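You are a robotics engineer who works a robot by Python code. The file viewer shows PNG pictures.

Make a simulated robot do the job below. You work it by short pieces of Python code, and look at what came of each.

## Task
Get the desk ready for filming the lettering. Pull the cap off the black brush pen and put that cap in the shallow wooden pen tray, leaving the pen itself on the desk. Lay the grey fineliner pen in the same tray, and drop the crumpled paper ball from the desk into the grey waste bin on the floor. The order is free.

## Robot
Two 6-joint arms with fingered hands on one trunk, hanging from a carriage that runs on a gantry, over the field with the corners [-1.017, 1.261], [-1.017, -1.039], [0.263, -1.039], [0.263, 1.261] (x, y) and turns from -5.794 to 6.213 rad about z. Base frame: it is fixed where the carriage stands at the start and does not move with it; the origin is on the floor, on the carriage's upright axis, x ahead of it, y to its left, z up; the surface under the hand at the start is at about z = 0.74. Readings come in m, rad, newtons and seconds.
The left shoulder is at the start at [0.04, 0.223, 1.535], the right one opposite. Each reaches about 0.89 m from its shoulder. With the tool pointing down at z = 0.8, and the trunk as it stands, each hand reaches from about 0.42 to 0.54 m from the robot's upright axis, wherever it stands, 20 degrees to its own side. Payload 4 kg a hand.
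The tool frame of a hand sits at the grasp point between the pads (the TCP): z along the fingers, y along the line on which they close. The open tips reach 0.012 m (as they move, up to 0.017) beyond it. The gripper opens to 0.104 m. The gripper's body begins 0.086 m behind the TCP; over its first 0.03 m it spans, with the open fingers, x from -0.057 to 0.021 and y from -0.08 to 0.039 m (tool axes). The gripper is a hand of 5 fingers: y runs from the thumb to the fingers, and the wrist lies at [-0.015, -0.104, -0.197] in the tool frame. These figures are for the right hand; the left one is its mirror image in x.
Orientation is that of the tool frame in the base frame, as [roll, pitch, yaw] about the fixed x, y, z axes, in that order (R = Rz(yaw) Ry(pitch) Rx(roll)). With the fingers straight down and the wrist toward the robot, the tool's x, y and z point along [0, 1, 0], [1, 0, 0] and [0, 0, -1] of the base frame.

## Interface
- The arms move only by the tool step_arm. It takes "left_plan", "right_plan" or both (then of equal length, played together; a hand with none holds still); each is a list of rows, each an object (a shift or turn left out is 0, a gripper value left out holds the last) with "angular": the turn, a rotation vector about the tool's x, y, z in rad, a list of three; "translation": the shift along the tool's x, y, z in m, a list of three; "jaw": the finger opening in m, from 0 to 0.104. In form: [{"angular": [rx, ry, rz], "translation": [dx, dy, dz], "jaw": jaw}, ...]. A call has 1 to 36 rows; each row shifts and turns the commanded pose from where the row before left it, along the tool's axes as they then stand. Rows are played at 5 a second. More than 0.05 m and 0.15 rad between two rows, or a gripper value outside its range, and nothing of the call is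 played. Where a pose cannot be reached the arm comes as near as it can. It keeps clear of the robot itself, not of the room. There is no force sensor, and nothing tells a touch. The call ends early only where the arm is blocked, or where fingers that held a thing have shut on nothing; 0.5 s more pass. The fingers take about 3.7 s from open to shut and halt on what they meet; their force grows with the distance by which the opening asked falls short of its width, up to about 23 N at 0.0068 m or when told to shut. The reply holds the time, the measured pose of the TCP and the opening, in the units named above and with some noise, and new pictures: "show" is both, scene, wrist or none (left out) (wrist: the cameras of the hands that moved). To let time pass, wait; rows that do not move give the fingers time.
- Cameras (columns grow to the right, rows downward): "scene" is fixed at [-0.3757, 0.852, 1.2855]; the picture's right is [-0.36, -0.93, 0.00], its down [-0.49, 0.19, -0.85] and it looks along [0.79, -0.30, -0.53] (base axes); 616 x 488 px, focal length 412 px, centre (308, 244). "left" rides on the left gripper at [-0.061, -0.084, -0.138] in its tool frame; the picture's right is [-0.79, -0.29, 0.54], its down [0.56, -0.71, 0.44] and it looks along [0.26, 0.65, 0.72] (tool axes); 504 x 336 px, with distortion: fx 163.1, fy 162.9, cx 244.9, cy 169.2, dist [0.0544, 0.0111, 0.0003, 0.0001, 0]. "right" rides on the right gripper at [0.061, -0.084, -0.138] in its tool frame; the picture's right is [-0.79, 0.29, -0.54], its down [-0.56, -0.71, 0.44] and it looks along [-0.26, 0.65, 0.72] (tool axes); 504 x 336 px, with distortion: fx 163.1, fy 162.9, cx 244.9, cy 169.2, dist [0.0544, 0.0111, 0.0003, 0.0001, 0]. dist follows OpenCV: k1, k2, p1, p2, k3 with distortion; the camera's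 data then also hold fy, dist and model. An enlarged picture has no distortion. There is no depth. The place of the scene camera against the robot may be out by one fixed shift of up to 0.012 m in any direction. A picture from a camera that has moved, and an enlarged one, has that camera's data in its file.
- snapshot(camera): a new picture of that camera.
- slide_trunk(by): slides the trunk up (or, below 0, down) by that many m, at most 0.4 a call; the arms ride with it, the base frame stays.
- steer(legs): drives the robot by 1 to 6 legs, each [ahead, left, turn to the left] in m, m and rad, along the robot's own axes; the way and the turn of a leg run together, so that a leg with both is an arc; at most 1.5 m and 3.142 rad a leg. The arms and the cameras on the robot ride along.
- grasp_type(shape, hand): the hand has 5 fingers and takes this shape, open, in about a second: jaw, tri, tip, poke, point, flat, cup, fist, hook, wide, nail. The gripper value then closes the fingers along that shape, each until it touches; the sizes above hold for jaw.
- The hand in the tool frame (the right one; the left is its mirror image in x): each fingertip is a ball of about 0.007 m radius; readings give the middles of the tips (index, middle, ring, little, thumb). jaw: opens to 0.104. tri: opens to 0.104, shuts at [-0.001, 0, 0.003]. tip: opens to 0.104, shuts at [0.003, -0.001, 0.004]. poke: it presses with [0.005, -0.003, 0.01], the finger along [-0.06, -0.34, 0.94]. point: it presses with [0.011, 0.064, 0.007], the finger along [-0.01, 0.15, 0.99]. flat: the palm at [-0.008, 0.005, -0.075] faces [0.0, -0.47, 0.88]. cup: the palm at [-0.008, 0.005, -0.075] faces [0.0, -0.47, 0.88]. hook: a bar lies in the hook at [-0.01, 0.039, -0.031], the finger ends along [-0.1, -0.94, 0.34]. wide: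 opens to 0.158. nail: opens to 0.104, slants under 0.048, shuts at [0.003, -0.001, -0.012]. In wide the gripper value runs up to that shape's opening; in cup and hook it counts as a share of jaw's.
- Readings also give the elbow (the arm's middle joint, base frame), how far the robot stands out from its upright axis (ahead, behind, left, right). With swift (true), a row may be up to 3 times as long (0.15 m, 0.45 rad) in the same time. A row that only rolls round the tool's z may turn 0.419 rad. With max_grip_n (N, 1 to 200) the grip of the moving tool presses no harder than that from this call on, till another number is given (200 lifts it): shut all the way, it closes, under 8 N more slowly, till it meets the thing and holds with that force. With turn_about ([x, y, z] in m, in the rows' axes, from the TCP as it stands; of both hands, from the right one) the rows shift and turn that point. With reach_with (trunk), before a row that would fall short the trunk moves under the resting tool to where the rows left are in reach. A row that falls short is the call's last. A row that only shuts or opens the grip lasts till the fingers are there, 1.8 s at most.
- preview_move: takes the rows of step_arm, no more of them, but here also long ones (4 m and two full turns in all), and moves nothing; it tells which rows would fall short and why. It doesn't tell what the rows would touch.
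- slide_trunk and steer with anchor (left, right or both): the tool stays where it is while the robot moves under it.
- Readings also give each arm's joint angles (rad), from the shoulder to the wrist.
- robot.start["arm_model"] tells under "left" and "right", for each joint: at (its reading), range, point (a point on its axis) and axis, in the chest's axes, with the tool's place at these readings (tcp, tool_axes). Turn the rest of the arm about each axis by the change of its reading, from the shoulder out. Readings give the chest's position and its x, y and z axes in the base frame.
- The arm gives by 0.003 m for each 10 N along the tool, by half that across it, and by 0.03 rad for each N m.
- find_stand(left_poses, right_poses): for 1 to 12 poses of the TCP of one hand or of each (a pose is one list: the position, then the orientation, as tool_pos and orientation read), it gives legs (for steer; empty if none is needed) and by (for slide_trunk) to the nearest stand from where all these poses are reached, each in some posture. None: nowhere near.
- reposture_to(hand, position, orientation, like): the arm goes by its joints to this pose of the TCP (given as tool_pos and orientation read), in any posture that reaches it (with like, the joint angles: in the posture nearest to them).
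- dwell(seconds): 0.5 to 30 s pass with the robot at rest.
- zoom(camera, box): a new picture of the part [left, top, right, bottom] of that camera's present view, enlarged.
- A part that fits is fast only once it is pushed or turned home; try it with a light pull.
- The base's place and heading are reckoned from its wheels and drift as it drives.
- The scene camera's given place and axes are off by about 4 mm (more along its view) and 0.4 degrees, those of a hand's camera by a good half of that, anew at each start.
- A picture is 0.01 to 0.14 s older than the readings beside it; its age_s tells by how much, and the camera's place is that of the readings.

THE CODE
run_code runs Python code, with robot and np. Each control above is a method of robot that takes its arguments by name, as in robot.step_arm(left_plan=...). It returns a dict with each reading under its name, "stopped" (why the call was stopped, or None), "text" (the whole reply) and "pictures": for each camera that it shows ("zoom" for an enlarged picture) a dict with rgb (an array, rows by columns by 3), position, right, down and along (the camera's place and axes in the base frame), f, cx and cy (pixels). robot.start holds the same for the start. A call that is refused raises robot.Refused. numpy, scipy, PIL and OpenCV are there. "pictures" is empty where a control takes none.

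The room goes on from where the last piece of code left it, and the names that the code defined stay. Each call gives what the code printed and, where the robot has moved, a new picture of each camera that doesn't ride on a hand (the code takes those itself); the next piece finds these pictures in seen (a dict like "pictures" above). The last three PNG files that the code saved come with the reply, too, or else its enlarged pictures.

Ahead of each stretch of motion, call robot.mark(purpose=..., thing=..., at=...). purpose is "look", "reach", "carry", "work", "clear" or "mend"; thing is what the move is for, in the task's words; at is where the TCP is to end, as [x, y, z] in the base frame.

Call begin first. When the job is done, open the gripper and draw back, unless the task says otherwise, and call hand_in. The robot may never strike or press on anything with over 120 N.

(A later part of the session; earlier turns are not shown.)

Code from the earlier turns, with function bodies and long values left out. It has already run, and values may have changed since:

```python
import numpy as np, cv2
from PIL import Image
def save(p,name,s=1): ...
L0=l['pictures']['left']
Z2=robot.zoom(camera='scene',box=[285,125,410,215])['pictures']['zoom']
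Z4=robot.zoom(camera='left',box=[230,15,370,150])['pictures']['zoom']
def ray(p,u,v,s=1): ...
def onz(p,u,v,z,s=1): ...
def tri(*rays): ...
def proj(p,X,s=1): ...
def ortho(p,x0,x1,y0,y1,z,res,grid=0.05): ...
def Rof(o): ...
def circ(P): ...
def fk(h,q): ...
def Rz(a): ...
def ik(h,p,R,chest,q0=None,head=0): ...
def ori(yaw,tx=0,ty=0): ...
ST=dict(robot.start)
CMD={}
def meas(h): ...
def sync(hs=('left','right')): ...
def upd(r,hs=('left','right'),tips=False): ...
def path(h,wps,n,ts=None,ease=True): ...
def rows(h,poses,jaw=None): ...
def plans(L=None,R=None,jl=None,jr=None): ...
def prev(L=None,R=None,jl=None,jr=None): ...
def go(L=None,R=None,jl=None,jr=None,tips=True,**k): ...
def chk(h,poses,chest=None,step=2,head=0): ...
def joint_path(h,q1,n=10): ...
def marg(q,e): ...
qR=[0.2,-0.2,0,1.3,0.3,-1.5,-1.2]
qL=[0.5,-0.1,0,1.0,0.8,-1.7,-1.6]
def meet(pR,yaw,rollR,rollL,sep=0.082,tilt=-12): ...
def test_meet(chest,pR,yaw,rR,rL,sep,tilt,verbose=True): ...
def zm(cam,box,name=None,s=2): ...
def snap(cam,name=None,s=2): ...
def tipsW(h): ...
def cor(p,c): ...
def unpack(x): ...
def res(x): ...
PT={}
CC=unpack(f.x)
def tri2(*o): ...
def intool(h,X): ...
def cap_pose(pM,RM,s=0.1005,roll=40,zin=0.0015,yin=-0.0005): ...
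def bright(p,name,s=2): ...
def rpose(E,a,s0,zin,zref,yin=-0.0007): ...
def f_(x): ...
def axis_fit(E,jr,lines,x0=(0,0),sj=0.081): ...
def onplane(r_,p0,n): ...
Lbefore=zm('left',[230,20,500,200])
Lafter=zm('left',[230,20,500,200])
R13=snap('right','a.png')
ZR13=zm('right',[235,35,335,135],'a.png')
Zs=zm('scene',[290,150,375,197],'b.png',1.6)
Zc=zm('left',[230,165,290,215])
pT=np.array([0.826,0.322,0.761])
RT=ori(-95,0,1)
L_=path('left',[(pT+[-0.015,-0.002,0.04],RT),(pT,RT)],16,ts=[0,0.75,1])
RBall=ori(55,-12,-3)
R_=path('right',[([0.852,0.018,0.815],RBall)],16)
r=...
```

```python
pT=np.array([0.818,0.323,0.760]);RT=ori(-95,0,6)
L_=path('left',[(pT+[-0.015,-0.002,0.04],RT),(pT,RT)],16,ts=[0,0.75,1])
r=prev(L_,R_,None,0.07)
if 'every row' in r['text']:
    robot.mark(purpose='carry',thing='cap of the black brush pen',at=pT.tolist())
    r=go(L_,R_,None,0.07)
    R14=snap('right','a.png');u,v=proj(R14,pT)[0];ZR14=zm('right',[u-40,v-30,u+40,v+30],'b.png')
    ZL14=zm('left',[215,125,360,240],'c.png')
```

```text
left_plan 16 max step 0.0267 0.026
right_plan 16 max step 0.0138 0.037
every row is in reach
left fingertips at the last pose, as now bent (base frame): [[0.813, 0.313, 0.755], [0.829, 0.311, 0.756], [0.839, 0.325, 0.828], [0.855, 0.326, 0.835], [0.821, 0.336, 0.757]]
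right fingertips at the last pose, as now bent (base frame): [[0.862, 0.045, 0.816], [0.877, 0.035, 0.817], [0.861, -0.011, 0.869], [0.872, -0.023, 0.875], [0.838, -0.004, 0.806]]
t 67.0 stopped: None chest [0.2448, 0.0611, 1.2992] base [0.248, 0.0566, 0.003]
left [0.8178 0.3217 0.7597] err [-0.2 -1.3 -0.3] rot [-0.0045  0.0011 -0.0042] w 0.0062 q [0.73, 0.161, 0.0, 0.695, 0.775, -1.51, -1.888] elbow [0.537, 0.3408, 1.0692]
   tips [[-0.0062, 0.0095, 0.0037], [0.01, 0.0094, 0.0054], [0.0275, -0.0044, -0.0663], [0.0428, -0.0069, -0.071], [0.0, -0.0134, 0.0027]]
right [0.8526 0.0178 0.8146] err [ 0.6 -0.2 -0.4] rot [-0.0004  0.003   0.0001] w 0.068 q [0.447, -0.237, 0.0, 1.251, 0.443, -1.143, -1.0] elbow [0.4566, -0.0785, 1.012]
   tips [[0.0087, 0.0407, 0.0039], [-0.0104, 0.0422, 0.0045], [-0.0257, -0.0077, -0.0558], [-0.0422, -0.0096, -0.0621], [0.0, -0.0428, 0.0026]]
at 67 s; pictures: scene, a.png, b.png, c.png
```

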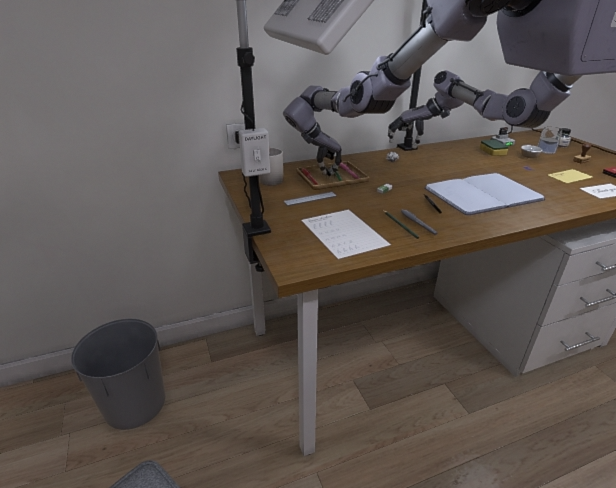

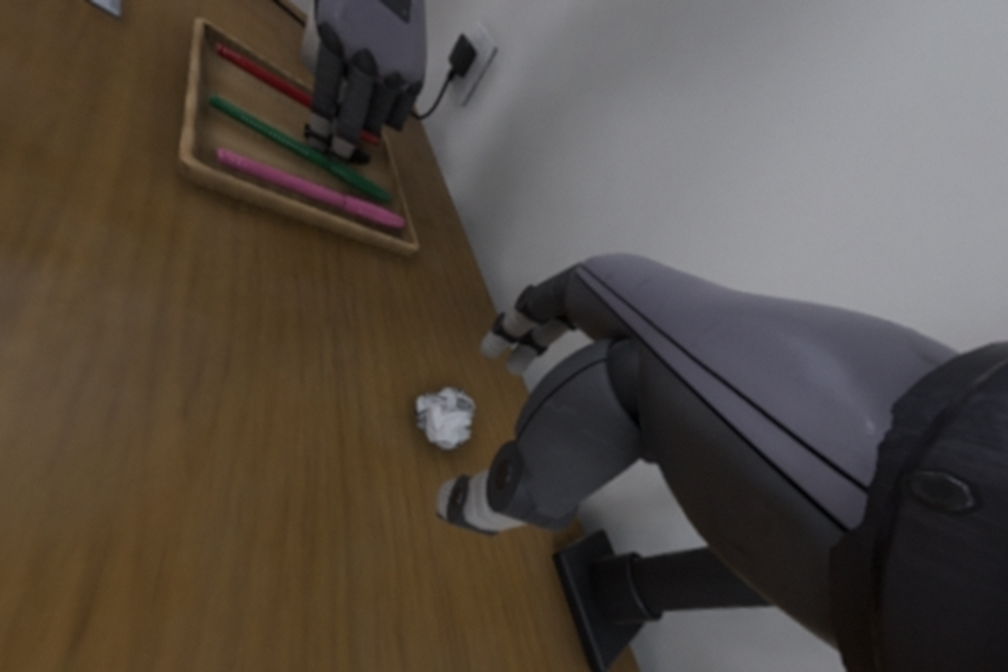

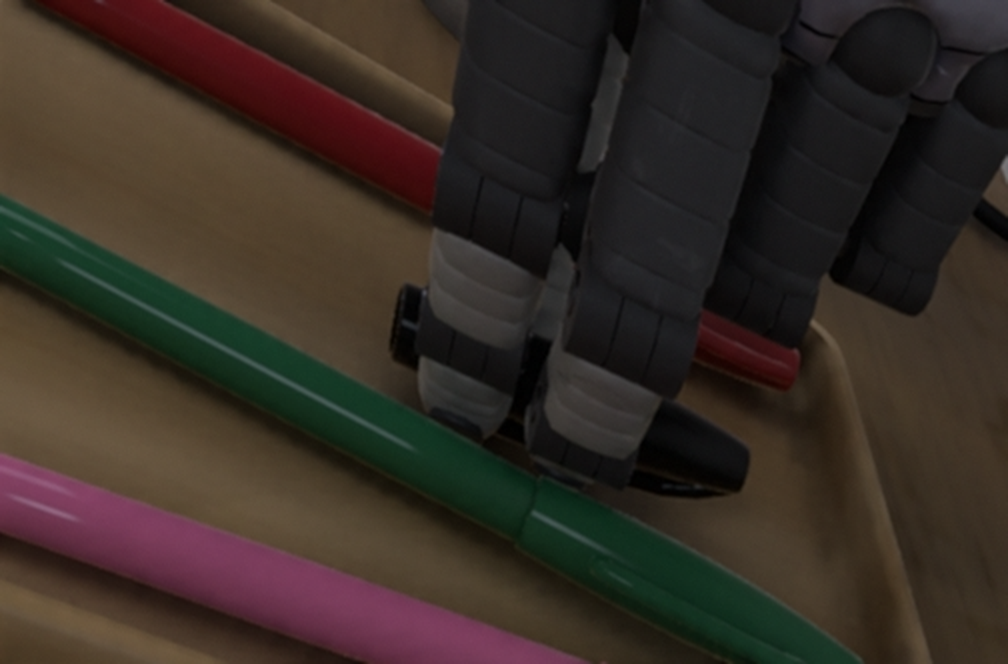

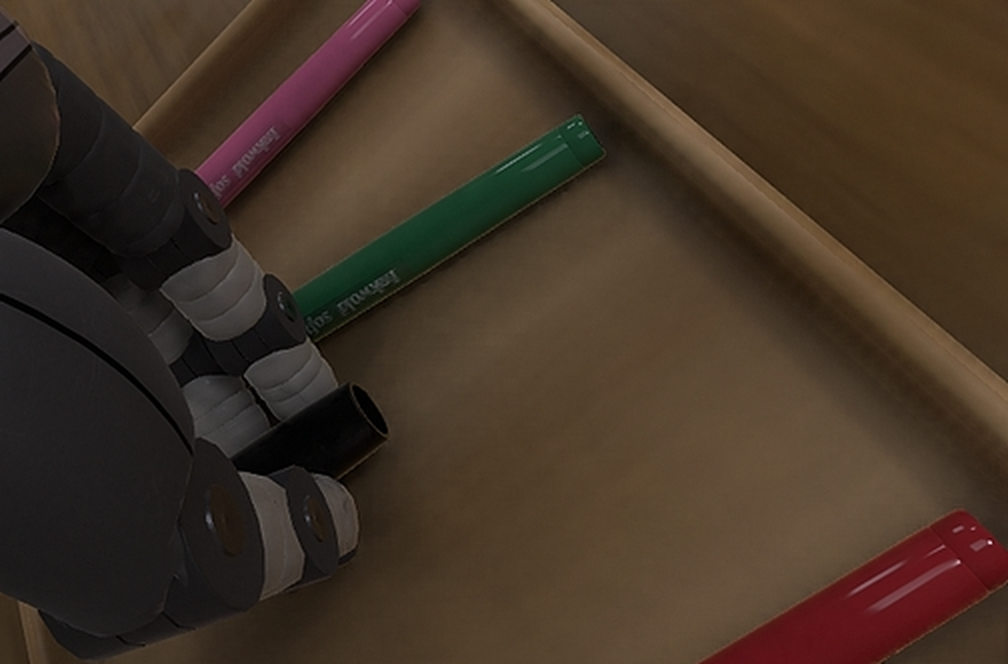

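```python
robot.mark(purpose='clear',thing='cap of the black brush pen',at=(pT+[0,0,0.04]).tolist())
r=go([(pT,RT)]*2,None,[0.022,None])
dG=PT['gcap']-PT['gend'];dG/=np.linalg.norm(dG);hG=np.degrees(np.arctan2(dG[1],dG[0]))
pF=PT['gend']+0.064*dG;pF[2]=0.7522;RF=ori(-90+hG,-1.5);print(pF,hG)
L_=path('left',[(pT+[-0.004,0,0.035],RT),([0.62,0.275,0.812],ori(-89,-1,3)),(pF+[0.008,0,0.042],RF),(pF+[0,0,0.022],RF)],22,ts=[0,0.14,0.52,0.9,1])
r=prev(L_)
if 'every row' in r['text']:
    robot.mark(purpose='reach',thing='grey fineliner pen',at=pF.tolist())
    r=go(L_)
    ZR15=zm('right',[80,5,215,130],'b.png')
    ZL15=zm('left',[215,125,380,250],'c.png')
    Zs=zm('scene',[385,185,450,240],'a.png',1.5)
```

```text
t 68.6 stopped: None chest [0.245, 0.0611, 1.2992] base [0.248, 0.0566, 0.003]
left [0.8183 0.3219 0.7601] err [ 0.3 -1.1  0.1] rot [-0.0025  0.0009 -0.005 ] w 0.0202 q [0.73, 0.161, 0.0, 0.696, 0.775, -1.51, -1.888] elbow [0.537, 0.3408, 1.0692]
   tips [[-0.0073, 0.018, 0.004], [0.0101, 0.0183, 0.0041], [0.0262, -0.0074, -0.0552], [0.0412, -0.0095, -0.0624], [-0.0006, -0.0186, 0.0026]]
[0.4271 0.2248 0.7522] 7.177522938541398
left_plan 22 max step 0.0403 0.019
every row is in reach
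left fingertips at the last pose, as now bent (base frame): [[0.423, 0.206, 0.77], [0.44, 0.209, 0.77], [0.452, 0.237, 0.829], [0.468, 0.242, 0.836], [0.425, 0.244, 0.77]]
t 73.4 stopped: None chest [0.245, 0.0612, 1.2992] base [0.248, 0.0566, 0.003]
left [0.4293 0.2239 0.7738] err [ 2.1981 -0.8815 -0.4   ] rot [ 0.0017 -0.0008 -0.0063] w 0.0201 q [-0.607, 0.014, 0.0, 2.295, 0.674, -1.581, -1.4] elbow [0.1154, 0.2918, 1.0045]
   tips [[-0.0073, 0.018, 0.004], [0.0102, 0.0184, 0.0041], [0.0262, -0.0074, -0.0552], [0.0412, -0.0095, -0.0624], [-0.0006, -0.0186, 0.0026]]
at 73 s; pictures: scene, b.png, c.png, a.png
```

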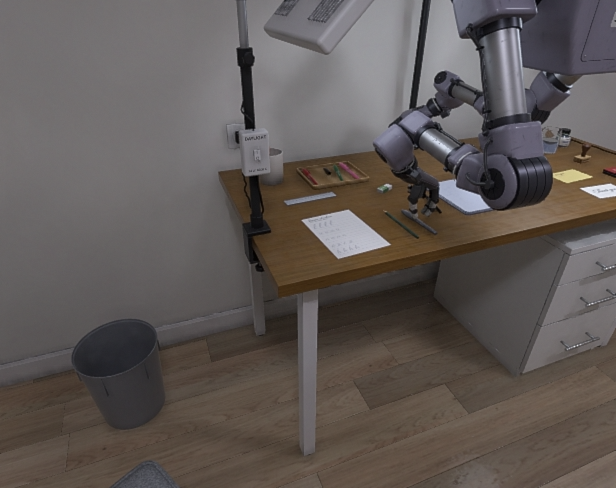

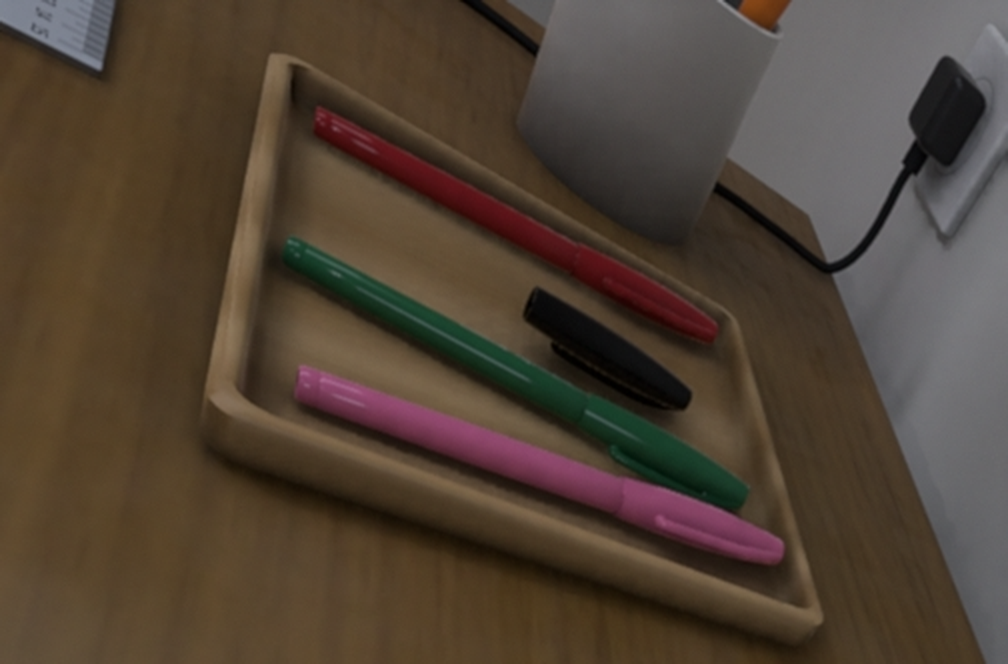

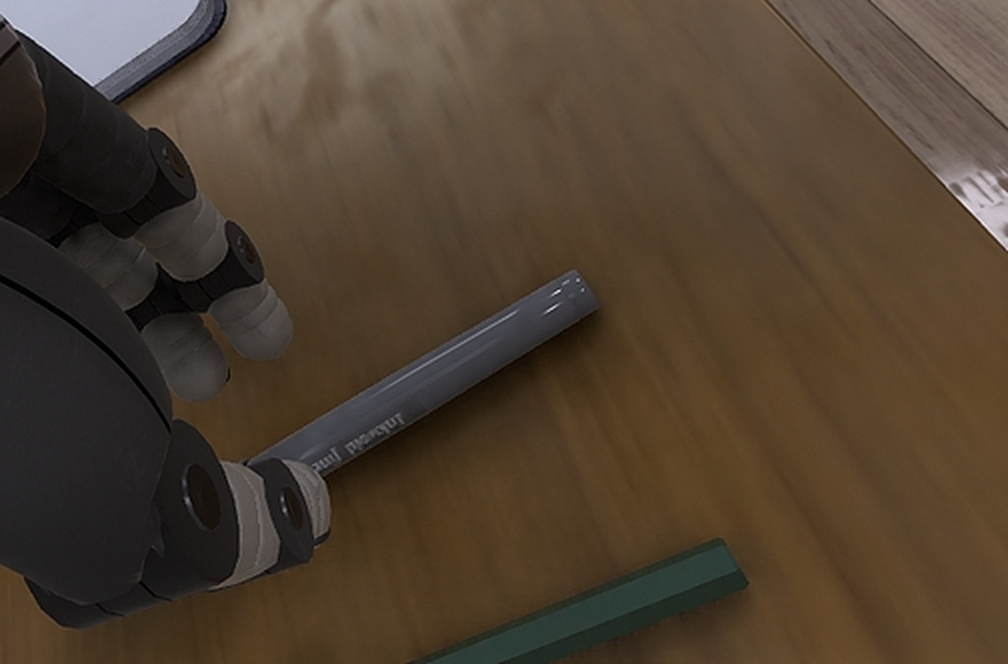

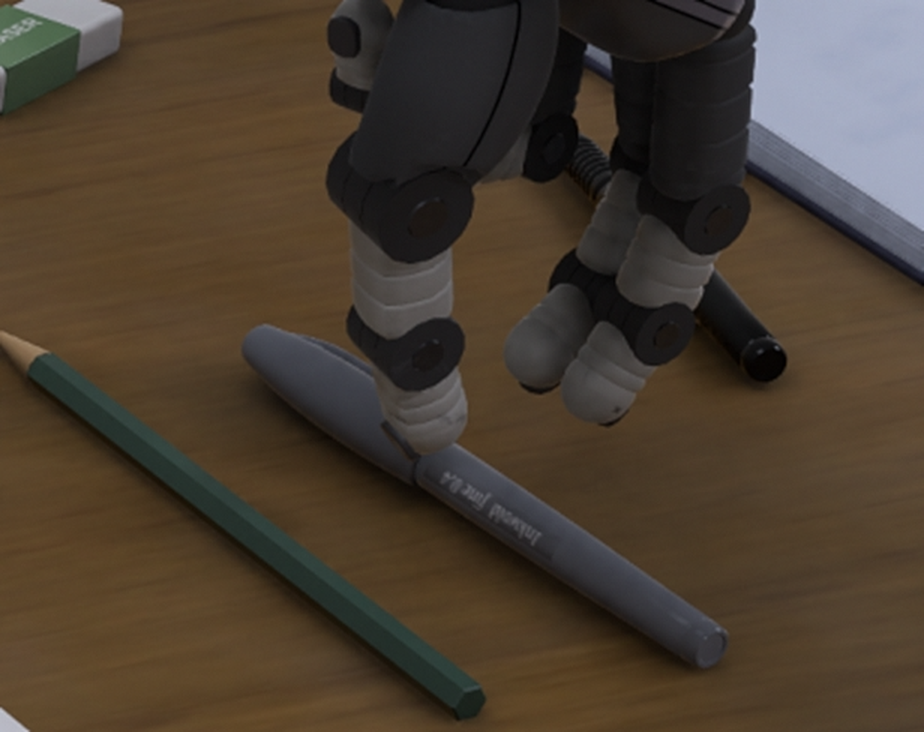

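```python
print('cap mouth',onz(cor(ZR15,CC['r']),532,304,0.750,2),'cap end',onz(cor(ZR15,CC['r']),688,399,0.750,2))
E,e=tri2(('l',ZL15,588,288,2),('s',Zs,712,648,1.5));print(E,e,intool('left',E))
J=onz(cor(Zs,CC['s']),432,460,0.746,1.5);print(J,intool('left',J))
I_,e=tri2(('l',ZL15,263,330,2),('s',Zs,597,388,1.5));print('index',e,intool('left',I_))
M_,e=tri2(('l',ZL15,197,372,2),('s',Zs,538,353,1.5));print('middle',e,intool('left',M_))
bias=(intool('left',I_)+intool('left',M_))/2-np.array([0.0014,0.0182,0.0047]);print(bias)
Xl=intool('left',E+(J-E)*0.064/0.081)-bias;print(Xl)
pc,Rc=CMD['left'];Xw=pc+Rc@Xl;print(Xw)
pF2=np.array([Xw[0],Xw[1]-0.0005,0.7518])
if np.linalg.norm(pF2-pF)<0.005:
    robot.mark(purpose='reach',thing='grey fineliner pen',at=pF2.tolist())
    L_=path('left',[(pF2,RF)],5)
    r=go(L_+[L_[-1]]*2,None,[None]*6+[0.0],max_grip_n=6)
    ZL15=zm('left',[215,125,380,250],'c.png')
    Zs=zm('scene',[385,185,450,240],'a.png',1.5)
```

```text
cap mouth [0.8091 0.3386 0.75  ] cap end [0.8641 0.3268 0.75  ]
[0.3635 0.2168 0.7435] [0.0002, 0.0002] [-0.0662 -0.0015  0.0302]
[0.4442 0.2269 0.746 ] [ 0.0151 -0.0019  0.0278]
index [0.0005, 0.0005] [-0.0087  0.0158  0.0049]
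middle [0.0004, 0.0004] [0.0087 0.0161 0.005 ]
[-0.0014 -0.0023  0.0002]
[-0.0005  0.0004  0.028 ]
[0.4267 0.2235 0.7462]
t 76.2 stopped: None chest [0.245, 0.0614, 1.2992] base [0.248, 0.0566, 0.003]
left [0.4275 0.2249 0.7524] err [0.7915 1.8503 0.6   ] rot [ 0.0069 -0.0022 -0.0053] w 0.0038 q [-0.6, 0.005, 0.0, 2.225, 0.667, -1.534, -1.442] elbow [0.1174, 0.2859, 0.9987]
   tips [[-0.0059, 0.0075, 0.0045], [0.0099, 0.0083, 0.0045], [0.0256, -0.007, -0.0595], [0.0427, -0.0096, -0.0654], [0.0002, -0.0118, 0.003]]
at 76 s; pictures: scene, c.png, a.png
```

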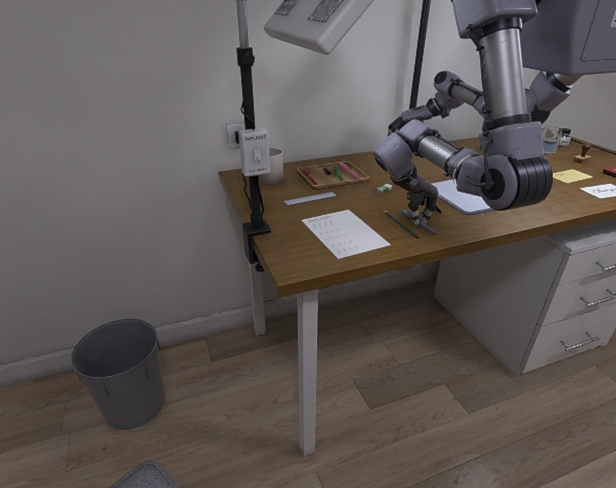

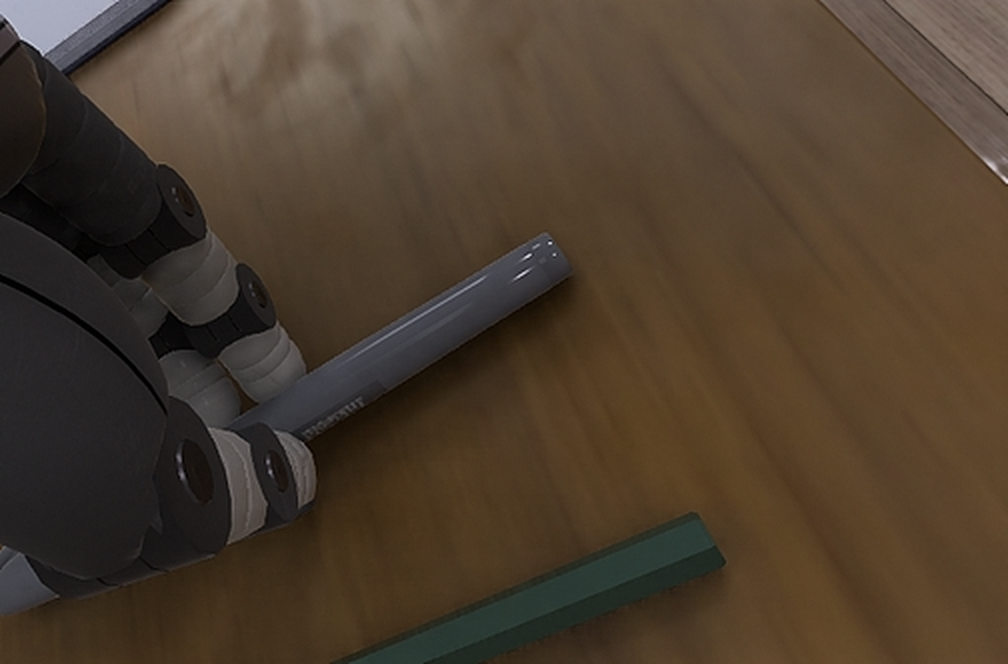

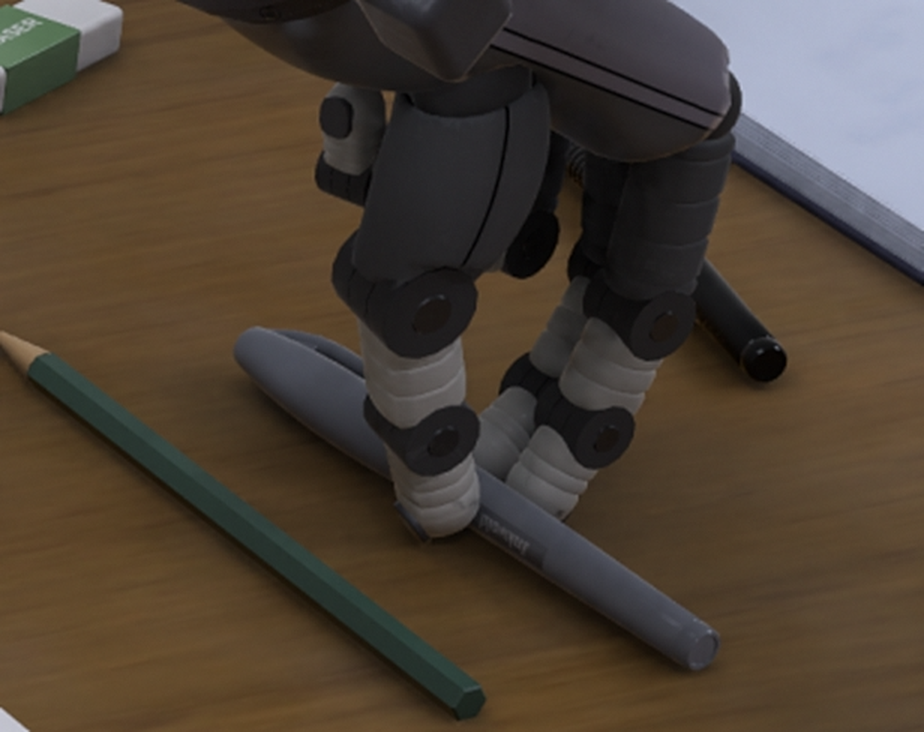

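```python
pT2=np.array([0.805,0.359,0.758]);RT2=ori(-91.5,-1.5,2)
q,e,pts=ik('left',pT2,RT2,np.array(ST['chest position']),qL);print(marg(q,e),q,pts[3],pts[5])
L_=path('left',[(pF2+[0.002,0,0.025],RF),([0.62,0.295,0.803],ori(-87,-1.5,1)),(pT2+[-0.006,-0.002,0.035],RT2),(pT2+[0,0,0.021],RT2)],24,ts=[0,0.14,0.52,0.91,1])
r=prev(L_+[(pT2,RT2)])
if 'every row' in r['text']:
    robot.mark(purpose='carry',thing='grey fineliner pen',at=pT2.tolist())
    r=go(L_)
    ZR16=zm('right',[80,5,215,130],'b.png')
    ZL16=zm('left',[215,125,380,250],'c.png')
    Zs=zm('scene',[290,145,365,197],'a.png',1.6)
```

```text
0.037 [ 0.7809  0.2225  0.      0.5717  0.8229 -1.5177 -1.8869] [0.5427 0.3603 1.0821] [0.816  0.4683 0.9528]
left_plan 25 max step 0.0381 0.011
every row is in reach
left fingertips at the last pose, as now bent (base frame): [[0.8, 0.351, 0.754], [0.816, 0.35, 0.754], [0.83, 0.366, 0.818], [0.846, 0.369, 0.824], [0.807, 0.37, 0.755]]
t 81.5 stopped: None chest [0.245, 0.0612, 1.2992] base [0.248, 0.0566, 0.003]
left [0.8059 0.3589 0.7788] err [ 0.9 -0.1 -0.2] rot [ 0.0006 -0.0011  0.0013] w 0.0027 q [0.714, 0.234, 0.0, 0.761, 0.841, -1.599, -1.792] elbow [0.5277, 0.3629, 1.0661]
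   tips [[-0.0059, 0.0072, 0.0047], [0.0099, 0.0083, 0.0045], [0.0268, -0.0038, -0.0668], [0.0434, -0.0066, -0.07], [-0.0004, -0.012, 0.0019]]
at 81 s; pictures: scene, b.png, c.png, a.png
```

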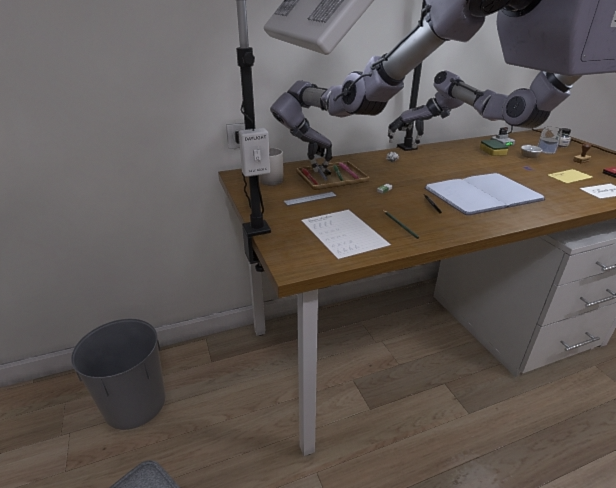

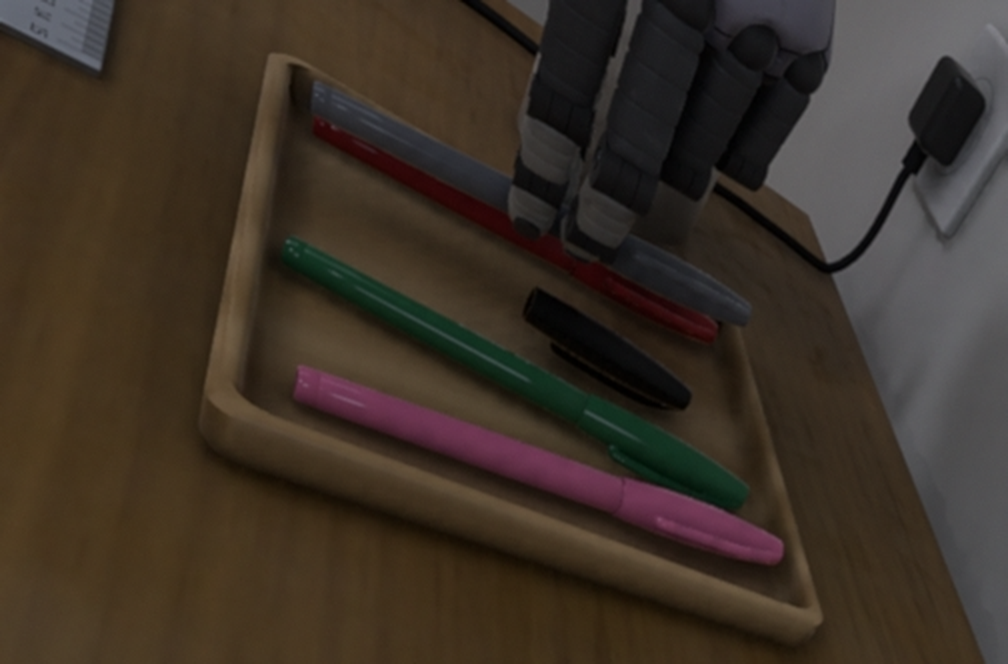

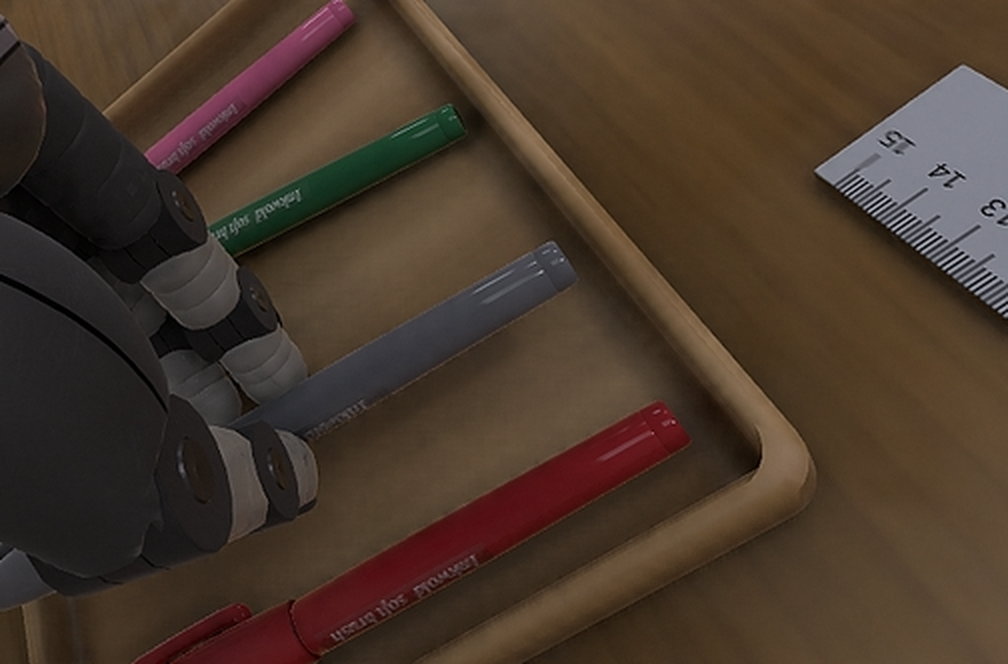

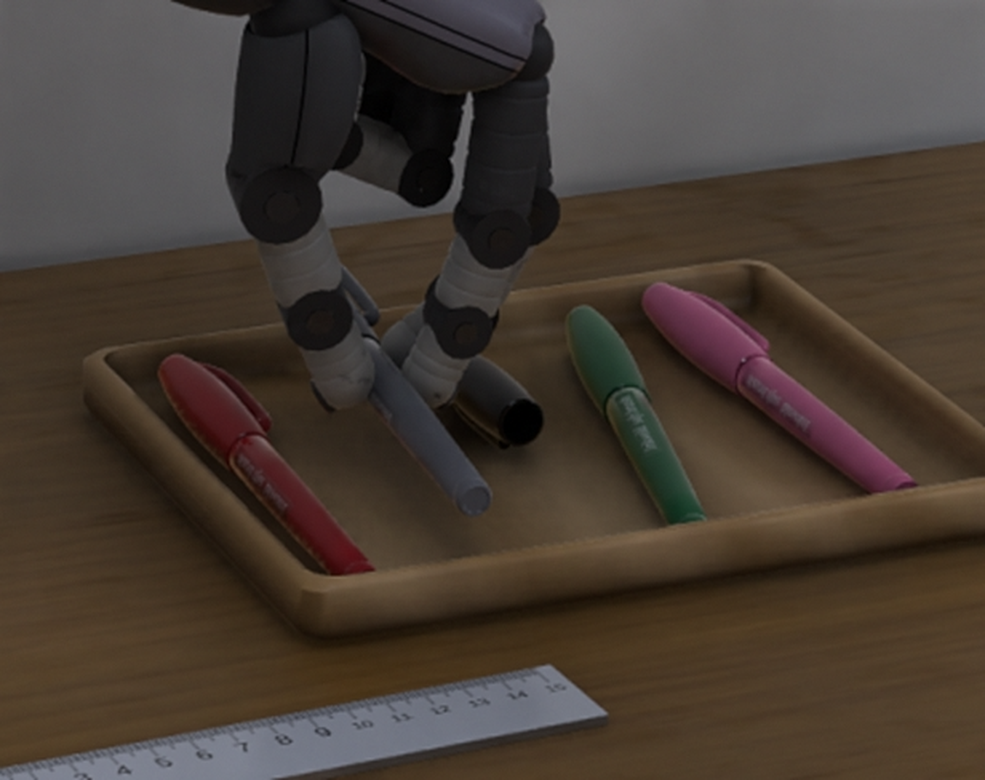

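```python
E,e=tri2(('r',ZR16,312,97,2),('l',ZL16,567,261,2),('s',Zs,476,501,1.6));print('end',E,e)
Rd,e=tri2(('r',ZR15,316,121,2),('l',ZL16,679,420,2));print('red end',Rd,e)
print('rim corner inner',tri2(('r',ZR16,292,64,2),('l',ZL16,762,455,2),('s',Zs,322,575,1.6)))
print('cap mouth',tri2(('r',ZR16,532,304,2),('s',Zs,521,423,1.6)))
o,d=ray(cor(ZR16,CC['r']),750,314,2);b=d@(E-o);disc=0.1376**2-np.linalg.norm(o+d*b-E)**2;print('cap end',o+d*(b+np.sqrt(max(disc,0))))
if 0.739<E[0]<0.7475:
    pT3=pT2+[0.001,0.001,0];pT3[2]=0.779-(E[2]-0.7482)
    print(pT3)
    robot.mark(purpose='carry',thing='grey fineliner pen',at=pT3.tolist())
    r=go(path('left',[(pT3,RT2)],5))
    ZR16=zm('right',[80,5,215,130],'b.png')
    ZL16=zm('left',[215,125,380,250],'c.png')
    ZRb=zm('right',[190,175,260,240],'a.png')
```

```text
end [0.743  0.3628 0.7653] [0.0008, 0.0008, 0.0007]
red end [0.7451 0.3912 0.7474] [0.0011, 0.0011]
rim corner inner (array([0.7377, 0.4044, 0.7547]), [0.0006, 0.0005, 0.0003])
cap mouth (array([0.8056, 0.3228, 0.7567]), [0.001, 0.001])
cap end [0.8793 0.3519 0.7808]
[0.806  0.36   0.7619]
t 82.8 stopped: None chest [0.245, 0.0611, 1.2992] base [0.248, 0.0566, 0.003]
left [0.8052 0.3588 0.7616] err [-0.8    -1.2    -0.2715] rot [ 0.0016 -0.0001  0.0033] w 0.0024 q [0.771, 0.227, 0.0, 0.599, 0.826, -1.527, -1.873] elbow [0.5418, 0.3612, 1.0797]
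   tips [[-0.0059, 0.0072, 0.0047], [0.0099, 0.0083, 0.0045], [0.0268, -0.0038, -0.0668], [0.0434, -0.0066, -0.07], [-0.0004, -0.012, 0.0019]]
at 83 s; pictures: scene, b.png, c.png, a.png
```

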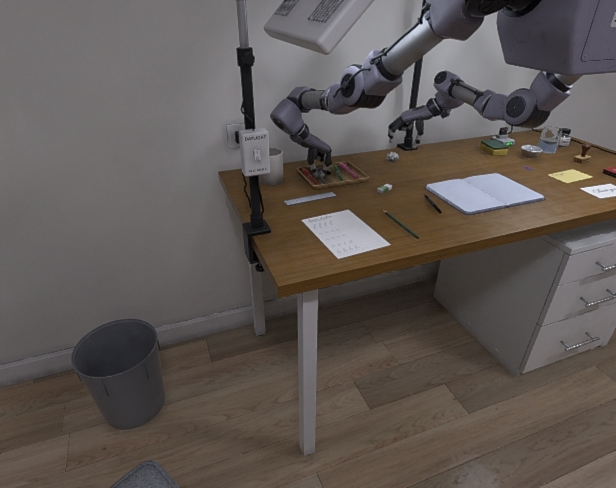

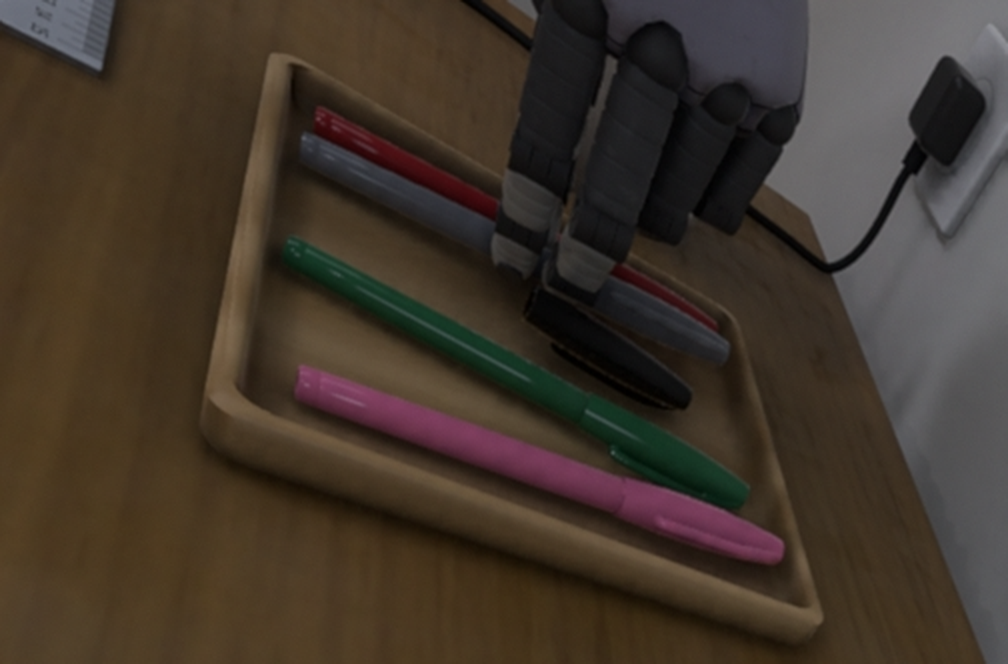

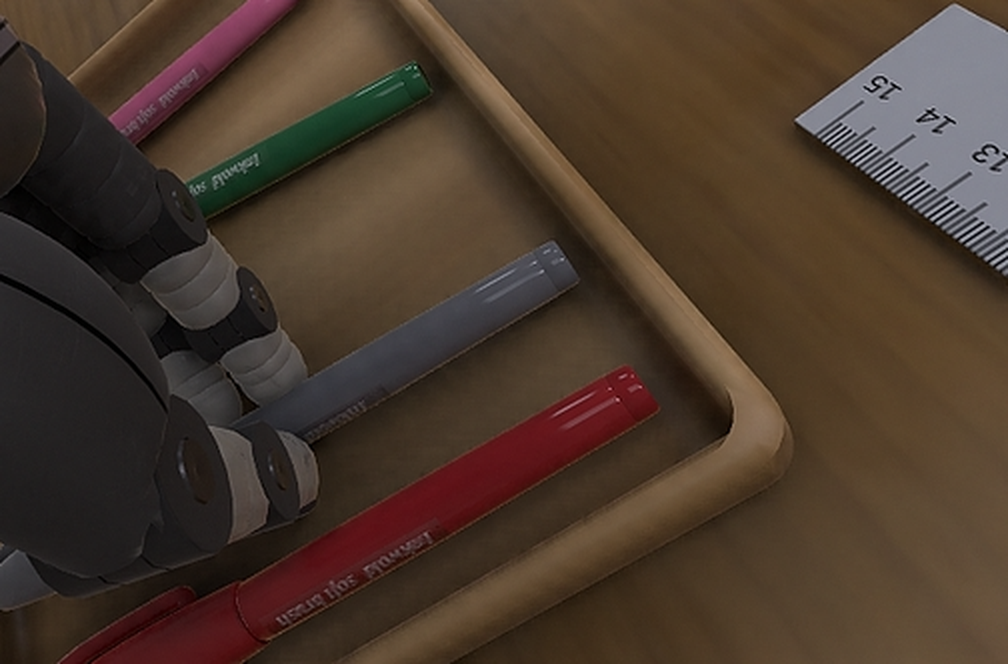

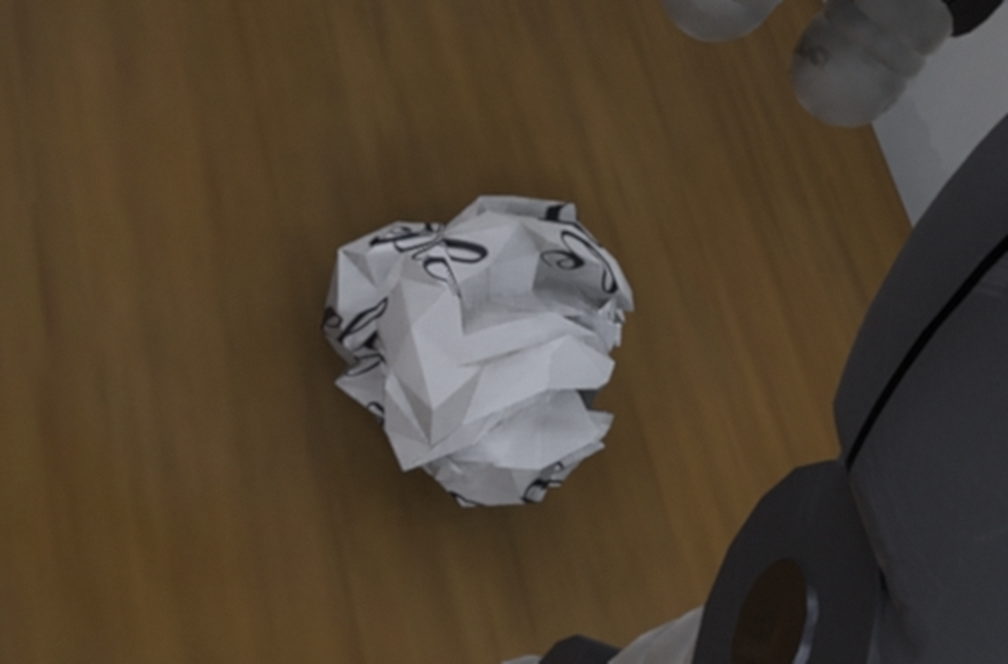

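```python
B,e=tri2(('r',ZRb,482,345,2),('s',Z2,847,287,1.6),('l',Z4,709,109,2));print(B,e)
RBall=ori(52,-8,-4);pBall=np.array([B[0],B[1],0.758])-RBall@np.array([-0.001,-0.001,0.0035]);print(pBall)
q,e,pts=ik('right',pBall,RBall,np.array(ST['chest position']),qR);print(marg(q,e),q)
robot.mark(purpose='carry',thing='grey fineliner pen',at=(pT3-[0,0,0.003]).tolist())
pT4=pT3+[0.0005,0,-0.003]
r=go([(pT4,RT2)]*4,None,[None,None,0.02,None])
L_=path('left',[(pT4+[-0.003,0,0.035],RT2),([0.545,0.24,0.82],ori(-85,-5))],16,ts=[0,0.24,1])
R_=path('right',[(pBall-0.03*RBall[:,2],RBall),(pBall,RBall)],16)
r=prev(L_,R_,None,0.06)
if 'every row' in r['text']:
    robot.mark(purpose='reach',thing='crumpled paper ball',at=pBall.tolist())
    r=go(L_,R_,None,0.06)
    ZRb=zm('right',[195,155,295,255],'a.png')
    Zs=zm('scene',[365,130,420,175],'b.png',1.5)
    Zt=zm('scene',[290,145,375,197],'c.png',1.6)
```

```text
[0.8749 0.0402 0.7546] [0.0008, 0.001, 0.0006]
[0.8742 0.0413 0.7615]
0.012 [ 0.5728 -0.2714  0.      0.8806  0.3612 -0.8922 -0.9928]
t 84.8 stopped: None chest [0.245, 0.0611, 1.2992] base [0.248, 0.0566, 0.003]
left [0.8065 0.3598 0.7592] err [ 0.     -0.2     0.3285] rot [ 0.0016 -0.0001  0.0003] w 0.017 q [0.798, 0.223, 0.0, 0.539, 0.82, -1.506, -1.899] elbow [0.5501, 0.3595, 1.0876]
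   tips [[-0.0067, 0.0183, 0.0047], [0.0106, 0.0166, 0.0037], [0.0258, -0.0073, -0.0563], [0.0424, -0.0101, -0.0623], [0.0008, -0.018, 0.0025]]
left_plan 16 max step 0.0366 0.014
right_plan 16 max step 0.0056 0.012
right hand would fall short: row 5, 6, 7, 8, 9 (row 5: the arm would meet the robot's body; short by 0.005 m and 0.017 rad; another posture of the arm reaches the last pose; with reach_with the robot looks for a place from which the rows are in reach)
left fingertips at the last pose, as now bent (base frame): [[0.54, 0.221, 0.816], [0.557, 0.224, 0.817], [0.57, 0.254, 0.875], [0.586, 0.259, 0.88], [0.544, 0.258, 0.815]]
right fingertips at the last pose, as now bent (base frame): [[0.894, 0.08, 0.762], [0.909, 0.069, 0.764], [0.883, 0.016, 0.817], [0.893, 0.004, 0.824], [0.849, 0.008, 0.752]]
at 85 s; pictures: scene
```

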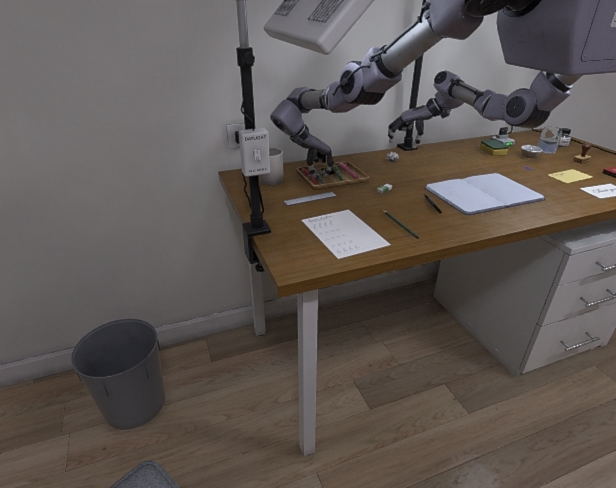

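```python
RBall=ori(62,-11,-6);pBall=np.array([B[0],B[1],0.7575])-RBall@np.array([-0.001,-0.001,0.0035]);print(pBall)
q,e,pts=ik('right',pBall,RBall,np.array(ST['chest position']),qR);print(marg(q,e),q,'thumb',pBall+RBall@np.array([0,-0.038,0.003]))
R_=path('right',[(pBall-0.03*RBall[:,2],RBall),(pBall,RBall)],16)
r=prev(L_,R_,None,0.06)
if 'every row' in r['text']:
    robot.mark(purpose='reach',thing='crumpled paper ball',at=pBall.tolist())
    r=go(L_,R_,None,0.06)
    ZRb=zm('right',[195,155,295,255],'a.png')
    Zs=zm('scene',[365,130,420,175],'b.png',1.5)
    Zt=zm('right',[80,0,215,110],'c.png')
```

```text
[0.8739 0.0411 0.761 ]
0.068 [ 0.6077 -0.226   0.      0.8364  0.5488 -0.9497 -1.2396] thumb [0.8569 0.0085 0.7508]
left_plan 16 max step 0.0366 0.014
right_plan 16 max step 0.0058 0.016
every row is in reach
left fingertips at the last pose, as now bent (base frame): [[0.54, 0.221, 0.816], [0.557, 0.224, 0.817], [0.57, 0.254, 0.875], [0.586, 0.259, 0.88], [0.544, 0.258, 0.815]]
right fingertips at the last pose, as now bent (base frame): [[0.886, 0.082, 0.764], [0.903, 0.074, 0.766], [0.884, 0.015, 0.817], [0.895, 0.005, 0.824], [0.856, 0.005, 0.75]]
t 88.5 stopped: None chest [0.2451, 0.0612, 1.2992] base [0.248, 0.0566, 0.003]
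left [0.5473 0.2401 0.8196] err [ 2.3  0.1 -0.4] rot [-0.0016 -0.0082 -0.0033] w 0.017 q [-0.244, 0.18, 0.0, 2.185, 0.911, -1.705, -1.192] elbow [0.2357, 0.3455, 0.9668]
   tips [[-0.0067, 0.0183, 0.0047], [0.0106, 0.0166, 0.0037], [0.0263, -0.0071, -0.0557], [0.0424, -0.0101, -0.0623], [0.0008, -0.018, 0.0025]]
right [0.8747 0.0411 0.761 ] err [ 0.8339  0.0115 -0.0051] rot [ 0.0034 -0.0033 -0.0044] w 0.0602 q [0.614, -0.225, 0.0, 0.817, 0.559, -0.935, -1.248] elbow [0.5023, -0.0852, 1.0435]
   tips [[0.0091, 0.0369, 0.0042], [-0.0104, 0.0375, 0.0044], [-0.0256, -0.0073, -0.0551], [-0.0422, -0.0096, -0.0621], [-0.0001, -0.0377, 0.0028]]
at 88 s; pictures: scene, a.png, b.png, c.png
```

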